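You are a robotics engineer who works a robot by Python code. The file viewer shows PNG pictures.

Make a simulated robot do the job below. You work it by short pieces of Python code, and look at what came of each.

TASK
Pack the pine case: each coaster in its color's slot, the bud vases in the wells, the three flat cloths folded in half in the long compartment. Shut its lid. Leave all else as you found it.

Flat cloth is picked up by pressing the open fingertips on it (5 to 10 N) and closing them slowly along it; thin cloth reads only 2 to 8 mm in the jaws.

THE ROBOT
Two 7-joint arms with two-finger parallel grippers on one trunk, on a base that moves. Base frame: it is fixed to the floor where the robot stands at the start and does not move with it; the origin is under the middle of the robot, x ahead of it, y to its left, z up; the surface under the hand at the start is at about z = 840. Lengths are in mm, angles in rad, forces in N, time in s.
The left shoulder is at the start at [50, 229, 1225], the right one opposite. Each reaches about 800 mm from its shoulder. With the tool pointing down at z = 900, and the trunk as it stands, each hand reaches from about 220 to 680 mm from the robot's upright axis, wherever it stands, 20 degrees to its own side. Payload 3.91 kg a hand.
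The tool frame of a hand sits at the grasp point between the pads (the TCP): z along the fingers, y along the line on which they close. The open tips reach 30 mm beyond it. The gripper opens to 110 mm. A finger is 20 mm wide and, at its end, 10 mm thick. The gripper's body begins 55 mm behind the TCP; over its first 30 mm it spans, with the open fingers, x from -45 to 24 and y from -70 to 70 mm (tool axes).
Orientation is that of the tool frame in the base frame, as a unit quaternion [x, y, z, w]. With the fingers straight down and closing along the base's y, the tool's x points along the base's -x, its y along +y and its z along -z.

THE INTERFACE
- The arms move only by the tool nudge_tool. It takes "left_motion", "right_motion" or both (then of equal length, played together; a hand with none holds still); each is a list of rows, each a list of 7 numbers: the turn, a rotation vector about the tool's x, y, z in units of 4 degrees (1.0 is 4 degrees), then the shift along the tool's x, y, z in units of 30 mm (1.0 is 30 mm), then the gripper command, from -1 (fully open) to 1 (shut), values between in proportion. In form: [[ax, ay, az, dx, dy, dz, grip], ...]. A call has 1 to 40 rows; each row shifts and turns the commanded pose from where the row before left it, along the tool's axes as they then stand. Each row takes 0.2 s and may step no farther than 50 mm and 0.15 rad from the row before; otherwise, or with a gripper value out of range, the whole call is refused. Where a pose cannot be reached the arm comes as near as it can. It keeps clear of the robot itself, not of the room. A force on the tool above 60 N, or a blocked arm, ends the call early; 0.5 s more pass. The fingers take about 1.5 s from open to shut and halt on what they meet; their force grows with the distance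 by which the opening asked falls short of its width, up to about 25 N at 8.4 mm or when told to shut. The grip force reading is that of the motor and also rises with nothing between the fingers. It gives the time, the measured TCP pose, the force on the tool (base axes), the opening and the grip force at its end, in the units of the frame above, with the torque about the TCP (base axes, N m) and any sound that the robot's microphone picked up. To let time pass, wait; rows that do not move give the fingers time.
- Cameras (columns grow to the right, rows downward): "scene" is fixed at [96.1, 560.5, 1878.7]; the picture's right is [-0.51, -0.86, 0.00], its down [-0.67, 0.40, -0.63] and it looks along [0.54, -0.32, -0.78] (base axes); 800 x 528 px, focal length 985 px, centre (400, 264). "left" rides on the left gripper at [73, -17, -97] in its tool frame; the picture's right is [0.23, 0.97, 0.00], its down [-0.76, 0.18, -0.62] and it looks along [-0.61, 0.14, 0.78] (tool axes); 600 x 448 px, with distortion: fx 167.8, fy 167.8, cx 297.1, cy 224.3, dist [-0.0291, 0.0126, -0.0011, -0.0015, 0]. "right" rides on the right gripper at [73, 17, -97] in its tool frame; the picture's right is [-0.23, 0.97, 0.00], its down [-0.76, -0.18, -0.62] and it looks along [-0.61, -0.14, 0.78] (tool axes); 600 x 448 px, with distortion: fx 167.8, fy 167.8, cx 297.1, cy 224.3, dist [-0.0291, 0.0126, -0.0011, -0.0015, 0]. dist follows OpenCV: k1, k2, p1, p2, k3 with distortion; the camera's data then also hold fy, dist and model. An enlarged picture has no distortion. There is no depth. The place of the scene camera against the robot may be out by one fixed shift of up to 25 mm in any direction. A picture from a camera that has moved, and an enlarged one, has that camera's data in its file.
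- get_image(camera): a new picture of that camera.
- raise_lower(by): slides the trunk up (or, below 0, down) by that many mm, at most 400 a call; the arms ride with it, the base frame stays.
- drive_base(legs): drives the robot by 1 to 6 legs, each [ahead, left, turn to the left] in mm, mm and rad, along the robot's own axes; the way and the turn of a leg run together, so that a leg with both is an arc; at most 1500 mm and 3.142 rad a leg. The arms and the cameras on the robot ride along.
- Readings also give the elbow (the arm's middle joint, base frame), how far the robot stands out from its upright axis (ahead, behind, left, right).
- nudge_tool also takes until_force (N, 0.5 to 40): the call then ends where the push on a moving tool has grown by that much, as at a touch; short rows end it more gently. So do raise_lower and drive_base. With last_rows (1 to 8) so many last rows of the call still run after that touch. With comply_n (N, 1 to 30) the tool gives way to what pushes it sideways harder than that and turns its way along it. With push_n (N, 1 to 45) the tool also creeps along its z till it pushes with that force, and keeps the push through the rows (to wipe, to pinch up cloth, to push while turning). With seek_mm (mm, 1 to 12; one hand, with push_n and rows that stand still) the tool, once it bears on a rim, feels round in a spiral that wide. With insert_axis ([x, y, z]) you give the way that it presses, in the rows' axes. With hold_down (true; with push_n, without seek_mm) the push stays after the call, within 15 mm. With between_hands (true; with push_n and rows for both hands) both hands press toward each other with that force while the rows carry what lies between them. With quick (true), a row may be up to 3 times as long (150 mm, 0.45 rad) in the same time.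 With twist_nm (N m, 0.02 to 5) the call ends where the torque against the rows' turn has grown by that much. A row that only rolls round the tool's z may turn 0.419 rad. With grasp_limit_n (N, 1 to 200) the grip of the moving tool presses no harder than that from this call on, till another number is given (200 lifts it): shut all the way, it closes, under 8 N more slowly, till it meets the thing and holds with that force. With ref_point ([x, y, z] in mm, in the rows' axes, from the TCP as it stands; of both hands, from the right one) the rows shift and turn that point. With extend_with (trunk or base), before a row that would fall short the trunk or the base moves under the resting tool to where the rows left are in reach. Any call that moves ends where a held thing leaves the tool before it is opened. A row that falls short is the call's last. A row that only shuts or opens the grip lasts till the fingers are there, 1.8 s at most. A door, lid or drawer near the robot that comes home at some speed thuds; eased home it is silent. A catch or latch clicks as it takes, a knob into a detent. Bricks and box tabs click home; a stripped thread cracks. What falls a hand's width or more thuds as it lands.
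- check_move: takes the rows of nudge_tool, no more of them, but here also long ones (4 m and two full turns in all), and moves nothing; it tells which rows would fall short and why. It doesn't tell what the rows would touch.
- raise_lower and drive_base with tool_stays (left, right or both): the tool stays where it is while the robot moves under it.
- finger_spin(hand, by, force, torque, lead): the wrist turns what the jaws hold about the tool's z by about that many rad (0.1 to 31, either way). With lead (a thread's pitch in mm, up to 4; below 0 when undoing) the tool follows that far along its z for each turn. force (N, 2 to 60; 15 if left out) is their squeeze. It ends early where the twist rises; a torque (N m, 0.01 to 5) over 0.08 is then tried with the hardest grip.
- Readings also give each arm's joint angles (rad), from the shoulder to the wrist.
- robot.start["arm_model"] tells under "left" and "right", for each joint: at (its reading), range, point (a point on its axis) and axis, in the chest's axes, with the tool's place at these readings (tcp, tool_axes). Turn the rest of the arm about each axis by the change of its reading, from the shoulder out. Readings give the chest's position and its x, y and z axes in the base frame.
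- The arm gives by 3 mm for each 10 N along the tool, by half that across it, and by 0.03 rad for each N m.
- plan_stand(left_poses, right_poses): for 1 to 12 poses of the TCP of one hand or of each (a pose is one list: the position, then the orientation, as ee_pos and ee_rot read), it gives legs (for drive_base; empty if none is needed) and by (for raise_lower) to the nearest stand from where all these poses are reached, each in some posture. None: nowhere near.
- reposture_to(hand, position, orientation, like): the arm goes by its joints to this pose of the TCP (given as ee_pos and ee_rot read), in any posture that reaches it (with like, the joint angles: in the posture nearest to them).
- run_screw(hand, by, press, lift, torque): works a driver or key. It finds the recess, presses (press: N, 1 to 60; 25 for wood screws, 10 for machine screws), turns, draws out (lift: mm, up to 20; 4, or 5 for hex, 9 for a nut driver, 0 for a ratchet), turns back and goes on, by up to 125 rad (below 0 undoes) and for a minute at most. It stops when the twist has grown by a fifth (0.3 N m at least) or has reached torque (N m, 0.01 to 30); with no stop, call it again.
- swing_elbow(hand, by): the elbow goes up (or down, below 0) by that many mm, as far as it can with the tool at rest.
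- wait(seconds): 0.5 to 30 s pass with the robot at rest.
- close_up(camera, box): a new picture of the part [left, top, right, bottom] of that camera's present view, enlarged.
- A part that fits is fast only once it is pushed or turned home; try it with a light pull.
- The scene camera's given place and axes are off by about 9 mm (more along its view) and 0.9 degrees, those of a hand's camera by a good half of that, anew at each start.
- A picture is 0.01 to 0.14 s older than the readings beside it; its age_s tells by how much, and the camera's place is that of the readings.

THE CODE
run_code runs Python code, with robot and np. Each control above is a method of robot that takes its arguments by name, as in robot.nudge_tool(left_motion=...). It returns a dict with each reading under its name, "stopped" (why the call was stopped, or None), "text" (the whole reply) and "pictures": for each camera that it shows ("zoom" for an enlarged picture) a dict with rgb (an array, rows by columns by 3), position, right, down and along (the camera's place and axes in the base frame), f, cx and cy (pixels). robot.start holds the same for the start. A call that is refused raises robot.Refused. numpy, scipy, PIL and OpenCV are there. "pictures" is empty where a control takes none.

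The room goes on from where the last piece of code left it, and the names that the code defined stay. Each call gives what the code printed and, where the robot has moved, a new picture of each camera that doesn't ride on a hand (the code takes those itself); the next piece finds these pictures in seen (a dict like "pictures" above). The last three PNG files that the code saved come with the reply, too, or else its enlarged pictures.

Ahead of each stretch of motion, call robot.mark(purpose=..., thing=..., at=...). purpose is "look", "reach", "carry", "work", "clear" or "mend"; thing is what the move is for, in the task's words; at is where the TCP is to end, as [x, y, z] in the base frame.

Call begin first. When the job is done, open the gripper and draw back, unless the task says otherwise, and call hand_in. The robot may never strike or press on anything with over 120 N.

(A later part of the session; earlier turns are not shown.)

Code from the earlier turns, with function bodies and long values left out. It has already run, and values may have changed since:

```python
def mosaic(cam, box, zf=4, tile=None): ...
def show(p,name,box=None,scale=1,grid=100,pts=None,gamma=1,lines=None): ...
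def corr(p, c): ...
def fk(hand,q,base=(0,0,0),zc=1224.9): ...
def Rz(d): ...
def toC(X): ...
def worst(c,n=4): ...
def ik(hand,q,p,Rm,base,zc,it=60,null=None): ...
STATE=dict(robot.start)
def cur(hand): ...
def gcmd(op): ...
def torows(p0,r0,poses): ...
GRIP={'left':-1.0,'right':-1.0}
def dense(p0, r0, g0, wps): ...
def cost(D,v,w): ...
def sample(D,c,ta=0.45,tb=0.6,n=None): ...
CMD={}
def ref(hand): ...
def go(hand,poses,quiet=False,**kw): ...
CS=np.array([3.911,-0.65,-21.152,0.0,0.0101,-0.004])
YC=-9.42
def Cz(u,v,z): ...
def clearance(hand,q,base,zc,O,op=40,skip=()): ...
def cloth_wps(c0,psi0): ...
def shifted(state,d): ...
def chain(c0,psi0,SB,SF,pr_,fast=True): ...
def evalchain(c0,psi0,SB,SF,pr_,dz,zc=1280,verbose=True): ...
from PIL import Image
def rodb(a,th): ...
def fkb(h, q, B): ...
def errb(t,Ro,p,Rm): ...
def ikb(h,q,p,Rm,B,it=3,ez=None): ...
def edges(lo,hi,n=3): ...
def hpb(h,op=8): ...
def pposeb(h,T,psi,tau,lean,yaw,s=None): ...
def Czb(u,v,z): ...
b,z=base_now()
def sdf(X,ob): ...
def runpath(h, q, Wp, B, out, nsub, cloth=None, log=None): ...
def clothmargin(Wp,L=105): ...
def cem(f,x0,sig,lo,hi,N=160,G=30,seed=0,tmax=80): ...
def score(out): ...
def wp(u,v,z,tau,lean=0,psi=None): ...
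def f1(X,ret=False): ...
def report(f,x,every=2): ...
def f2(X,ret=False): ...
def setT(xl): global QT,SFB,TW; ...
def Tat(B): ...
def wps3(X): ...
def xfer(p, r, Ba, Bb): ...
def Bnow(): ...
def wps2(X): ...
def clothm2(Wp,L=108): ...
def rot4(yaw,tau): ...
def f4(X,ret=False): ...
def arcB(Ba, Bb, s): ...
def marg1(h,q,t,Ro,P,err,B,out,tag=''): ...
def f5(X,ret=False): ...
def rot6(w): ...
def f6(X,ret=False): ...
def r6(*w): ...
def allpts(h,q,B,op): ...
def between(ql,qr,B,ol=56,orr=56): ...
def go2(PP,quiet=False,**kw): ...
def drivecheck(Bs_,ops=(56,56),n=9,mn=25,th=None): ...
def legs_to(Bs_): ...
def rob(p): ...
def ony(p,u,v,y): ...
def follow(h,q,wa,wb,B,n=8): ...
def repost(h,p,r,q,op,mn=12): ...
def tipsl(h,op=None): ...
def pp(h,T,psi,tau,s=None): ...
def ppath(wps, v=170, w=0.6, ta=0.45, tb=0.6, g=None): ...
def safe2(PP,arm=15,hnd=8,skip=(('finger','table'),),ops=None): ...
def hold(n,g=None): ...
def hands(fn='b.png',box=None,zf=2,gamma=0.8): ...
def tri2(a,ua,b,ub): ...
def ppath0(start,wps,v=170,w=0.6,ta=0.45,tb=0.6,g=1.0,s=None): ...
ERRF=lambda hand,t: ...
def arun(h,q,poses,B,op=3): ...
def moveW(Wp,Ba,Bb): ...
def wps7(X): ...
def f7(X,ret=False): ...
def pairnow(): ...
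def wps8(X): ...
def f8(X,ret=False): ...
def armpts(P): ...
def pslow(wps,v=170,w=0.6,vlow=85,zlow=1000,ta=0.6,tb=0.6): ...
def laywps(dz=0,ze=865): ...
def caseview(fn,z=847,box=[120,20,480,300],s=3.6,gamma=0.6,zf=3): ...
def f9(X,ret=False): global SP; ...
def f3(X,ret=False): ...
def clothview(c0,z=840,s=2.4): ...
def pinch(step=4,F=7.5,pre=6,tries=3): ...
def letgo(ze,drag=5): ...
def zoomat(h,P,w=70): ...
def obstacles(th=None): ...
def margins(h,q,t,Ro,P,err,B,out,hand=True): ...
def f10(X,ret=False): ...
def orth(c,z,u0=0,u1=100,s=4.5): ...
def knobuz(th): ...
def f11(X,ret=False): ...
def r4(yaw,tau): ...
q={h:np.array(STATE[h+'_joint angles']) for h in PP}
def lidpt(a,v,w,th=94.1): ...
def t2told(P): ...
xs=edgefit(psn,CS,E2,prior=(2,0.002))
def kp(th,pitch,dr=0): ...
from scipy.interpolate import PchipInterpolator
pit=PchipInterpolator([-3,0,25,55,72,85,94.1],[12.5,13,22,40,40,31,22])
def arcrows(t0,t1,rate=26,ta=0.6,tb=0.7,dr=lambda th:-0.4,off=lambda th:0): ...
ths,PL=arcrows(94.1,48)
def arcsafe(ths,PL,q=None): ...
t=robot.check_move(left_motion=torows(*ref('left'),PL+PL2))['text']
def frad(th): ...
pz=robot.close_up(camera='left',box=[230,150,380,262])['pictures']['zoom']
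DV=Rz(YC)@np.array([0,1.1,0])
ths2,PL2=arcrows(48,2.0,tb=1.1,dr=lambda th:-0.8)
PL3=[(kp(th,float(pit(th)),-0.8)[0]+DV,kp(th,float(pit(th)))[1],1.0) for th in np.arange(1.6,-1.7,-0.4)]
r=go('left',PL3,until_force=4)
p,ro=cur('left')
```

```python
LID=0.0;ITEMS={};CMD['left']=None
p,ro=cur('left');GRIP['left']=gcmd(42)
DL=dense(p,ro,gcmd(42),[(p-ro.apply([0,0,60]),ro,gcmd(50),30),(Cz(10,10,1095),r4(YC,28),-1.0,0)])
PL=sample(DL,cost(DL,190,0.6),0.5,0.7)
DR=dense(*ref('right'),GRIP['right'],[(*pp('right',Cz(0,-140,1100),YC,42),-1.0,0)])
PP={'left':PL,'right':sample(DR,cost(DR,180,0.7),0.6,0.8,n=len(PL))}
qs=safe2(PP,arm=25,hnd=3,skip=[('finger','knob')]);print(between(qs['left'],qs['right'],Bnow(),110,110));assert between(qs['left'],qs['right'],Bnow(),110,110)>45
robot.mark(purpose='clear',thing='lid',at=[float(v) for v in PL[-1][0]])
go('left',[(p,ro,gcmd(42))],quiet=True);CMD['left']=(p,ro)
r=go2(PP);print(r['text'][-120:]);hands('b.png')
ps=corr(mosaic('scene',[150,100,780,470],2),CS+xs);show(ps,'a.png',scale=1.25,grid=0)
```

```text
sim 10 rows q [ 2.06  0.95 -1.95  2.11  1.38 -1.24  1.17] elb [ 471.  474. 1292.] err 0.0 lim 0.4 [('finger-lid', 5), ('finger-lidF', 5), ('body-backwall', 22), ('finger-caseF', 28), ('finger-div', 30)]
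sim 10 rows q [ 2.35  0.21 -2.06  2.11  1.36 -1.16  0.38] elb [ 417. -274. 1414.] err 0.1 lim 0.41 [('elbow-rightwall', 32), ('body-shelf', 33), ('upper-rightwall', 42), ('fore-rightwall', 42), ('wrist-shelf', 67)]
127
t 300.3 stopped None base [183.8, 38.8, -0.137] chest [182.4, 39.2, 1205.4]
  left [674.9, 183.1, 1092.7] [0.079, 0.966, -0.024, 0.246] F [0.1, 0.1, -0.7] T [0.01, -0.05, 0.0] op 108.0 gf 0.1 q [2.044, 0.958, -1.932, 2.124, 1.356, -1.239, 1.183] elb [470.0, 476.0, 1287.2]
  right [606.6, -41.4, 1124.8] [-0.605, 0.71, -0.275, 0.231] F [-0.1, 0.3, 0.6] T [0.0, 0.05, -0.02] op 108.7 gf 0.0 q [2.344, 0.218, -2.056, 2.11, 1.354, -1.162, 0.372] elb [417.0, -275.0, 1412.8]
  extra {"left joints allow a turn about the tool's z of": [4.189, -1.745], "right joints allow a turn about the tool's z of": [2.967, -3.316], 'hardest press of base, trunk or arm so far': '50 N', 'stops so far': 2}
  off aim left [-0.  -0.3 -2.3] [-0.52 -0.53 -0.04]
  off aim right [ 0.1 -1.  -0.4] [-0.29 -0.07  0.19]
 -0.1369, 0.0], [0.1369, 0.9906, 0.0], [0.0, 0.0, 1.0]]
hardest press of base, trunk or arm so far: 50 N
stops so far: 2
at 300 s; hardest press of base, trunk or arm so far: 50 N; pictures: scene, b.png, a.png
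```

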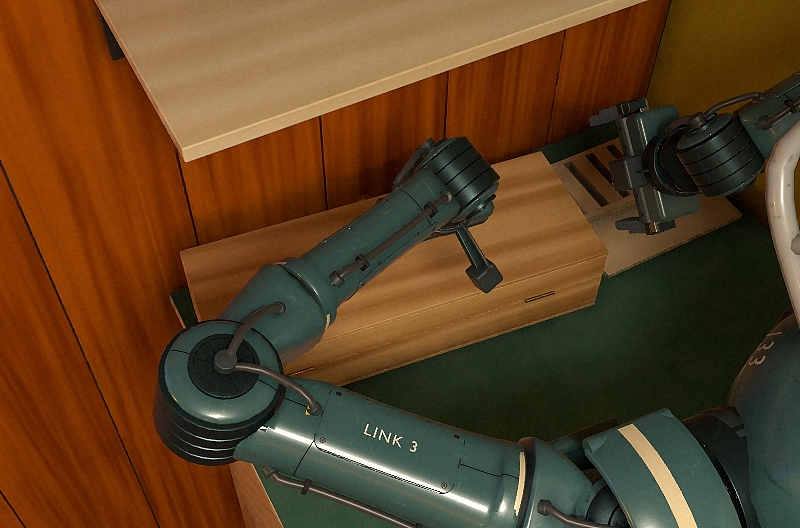

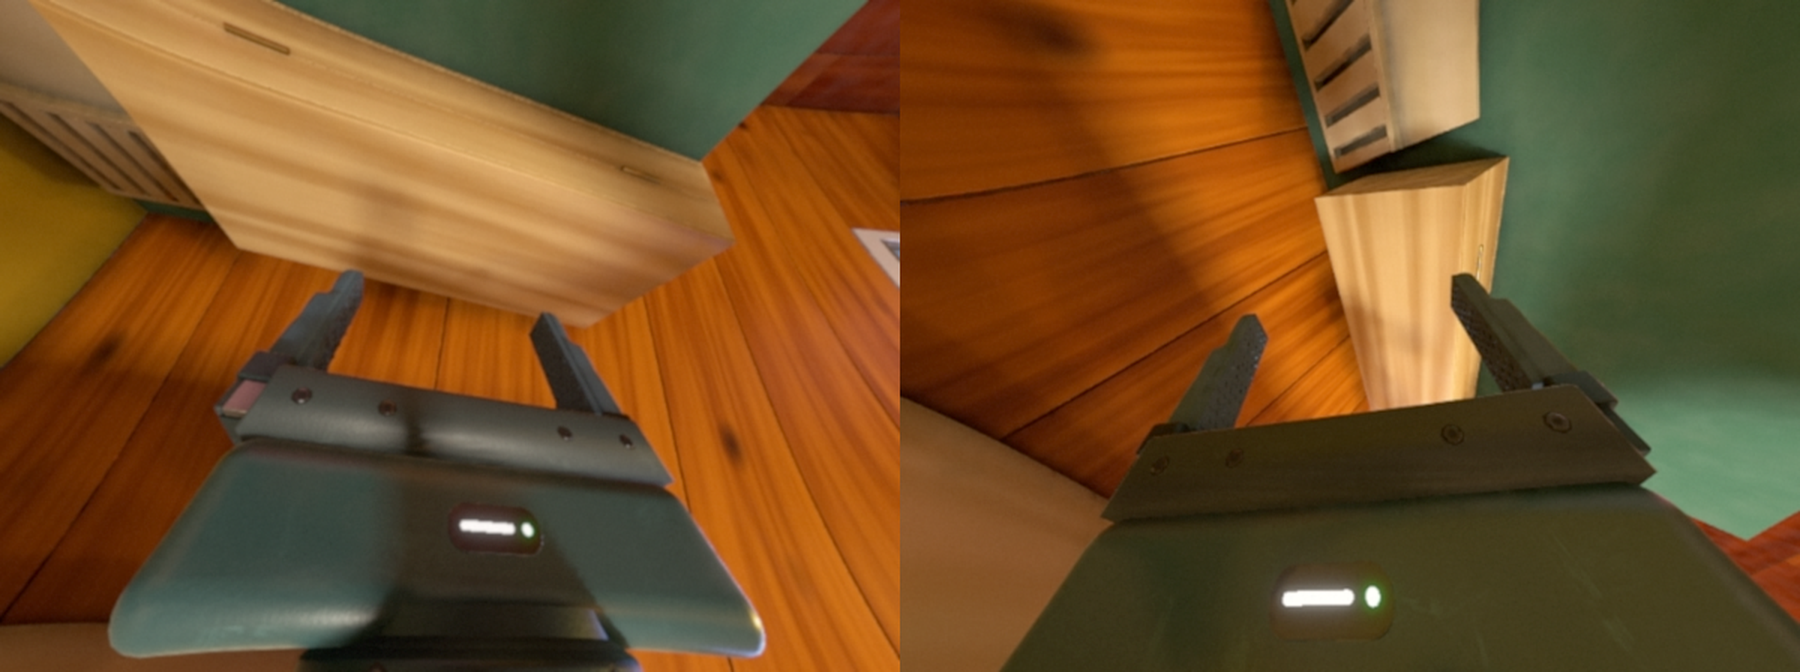

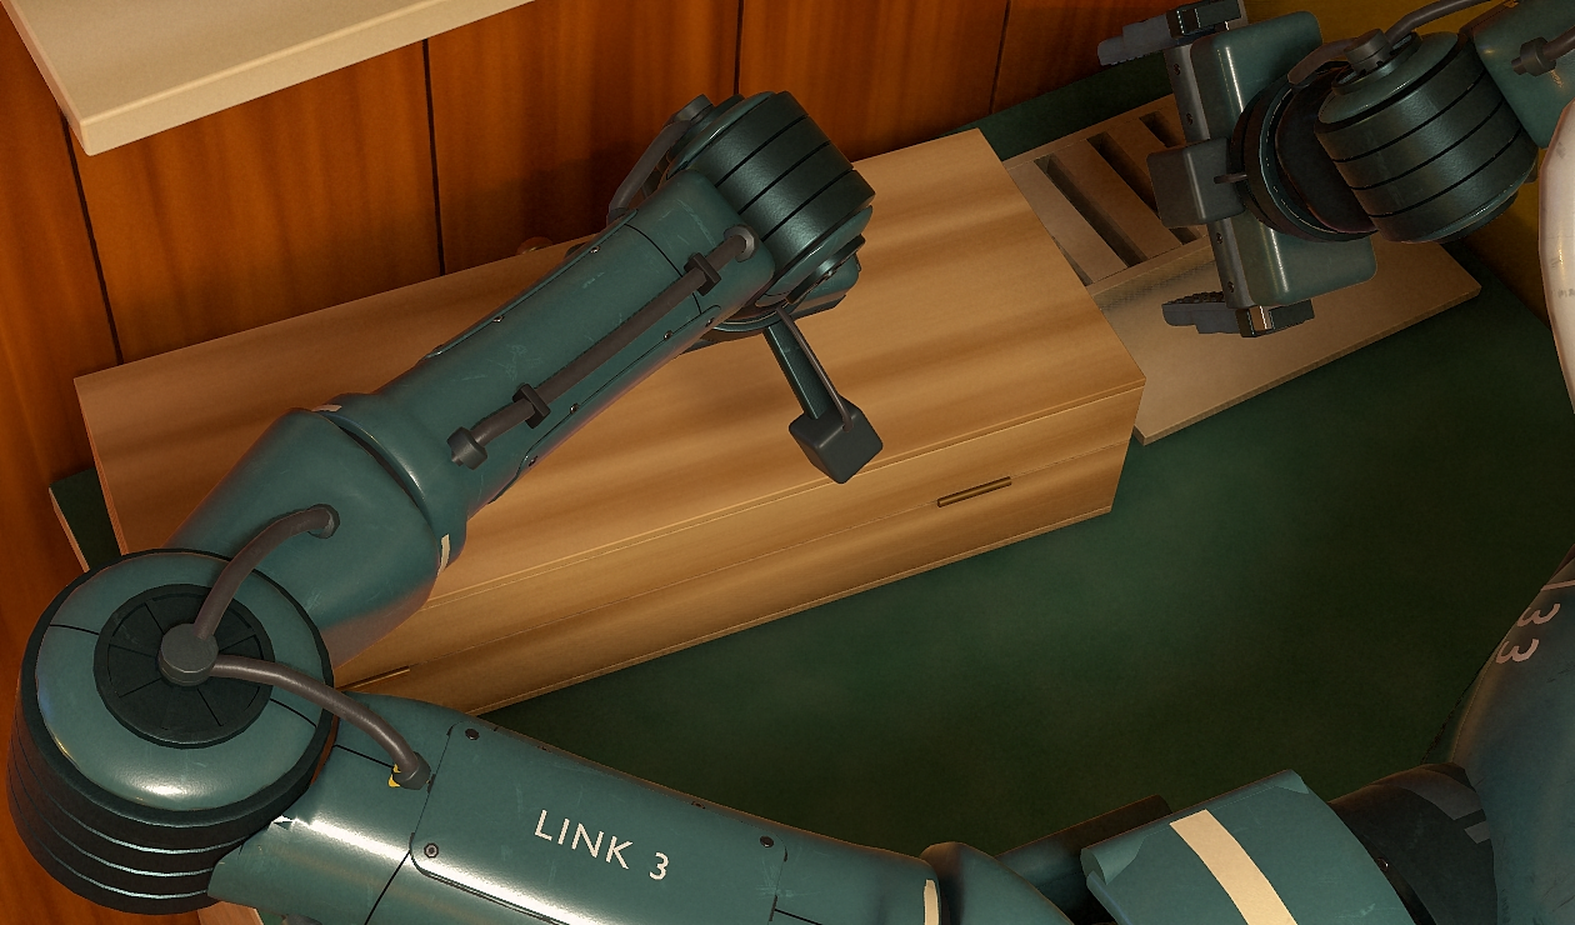

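```python
a=robot.close_up(camera='right',box=[265,85,425,160])['pictures']['zoom']['rgb'];b=robot.close_up(camera='scene',box=[165,235,255,345])['pictures']['zoom']['rgb']
f=lambda im:(255*(im/255.)**0.6).astype(np.uint8)
Image.fromarray(np.hstack([f(a),f(np.array(Image.fromarray(b).resize((int(b.shape[1]*a.shape[0]/b.shape[0]),a.shape[0]))))])).save('a.png')
Image.fromarray(np.hstack([robot.start['pictures']['scene']['rgb'],robot.get_image(camera='scene')['pictures']['scene']['rgb']])).save('b.png')
```

```text
at 300 s; hardest press of base, trunk or arm so far: 50 N; pictures: a.png, b.png
```

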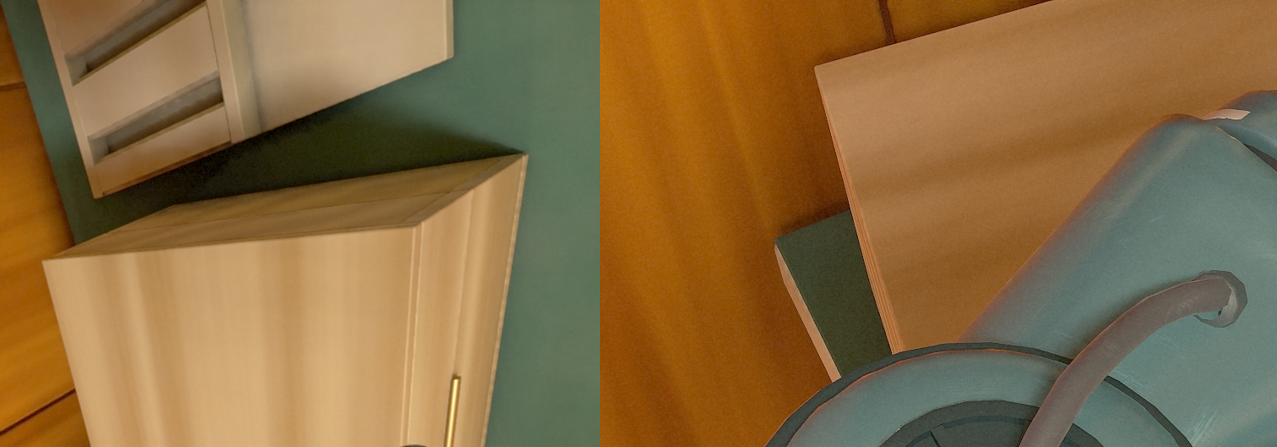

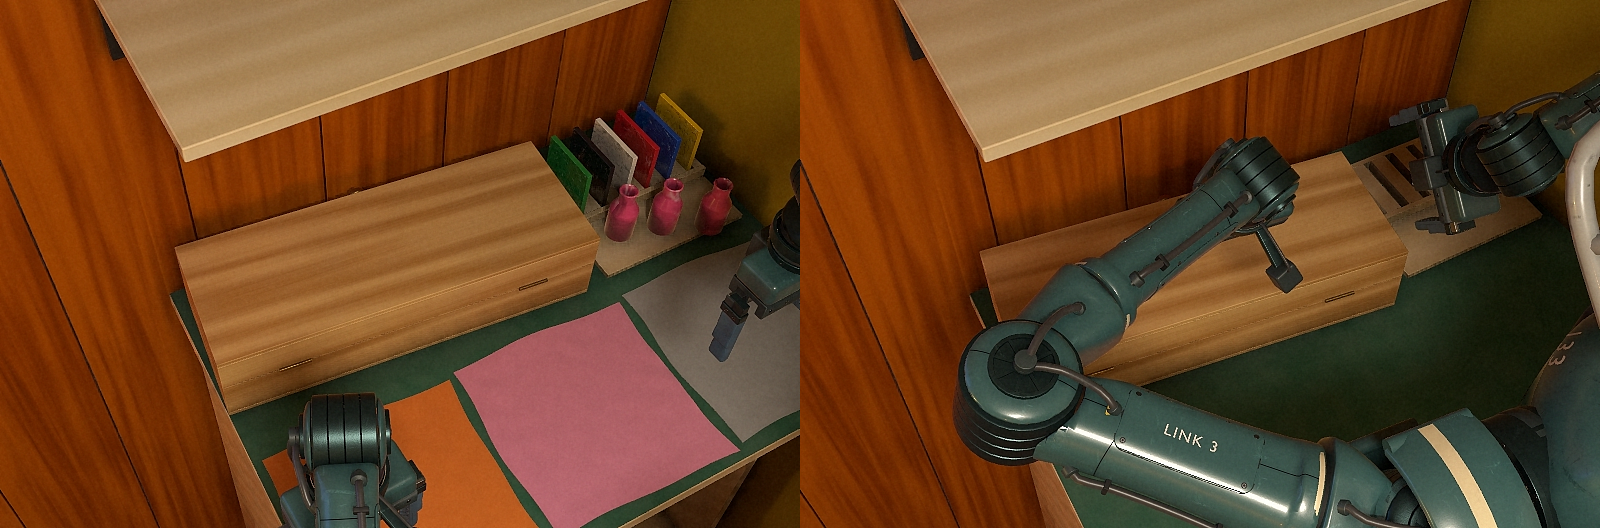

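Request:
hand_in()

```text
Handed in.
```

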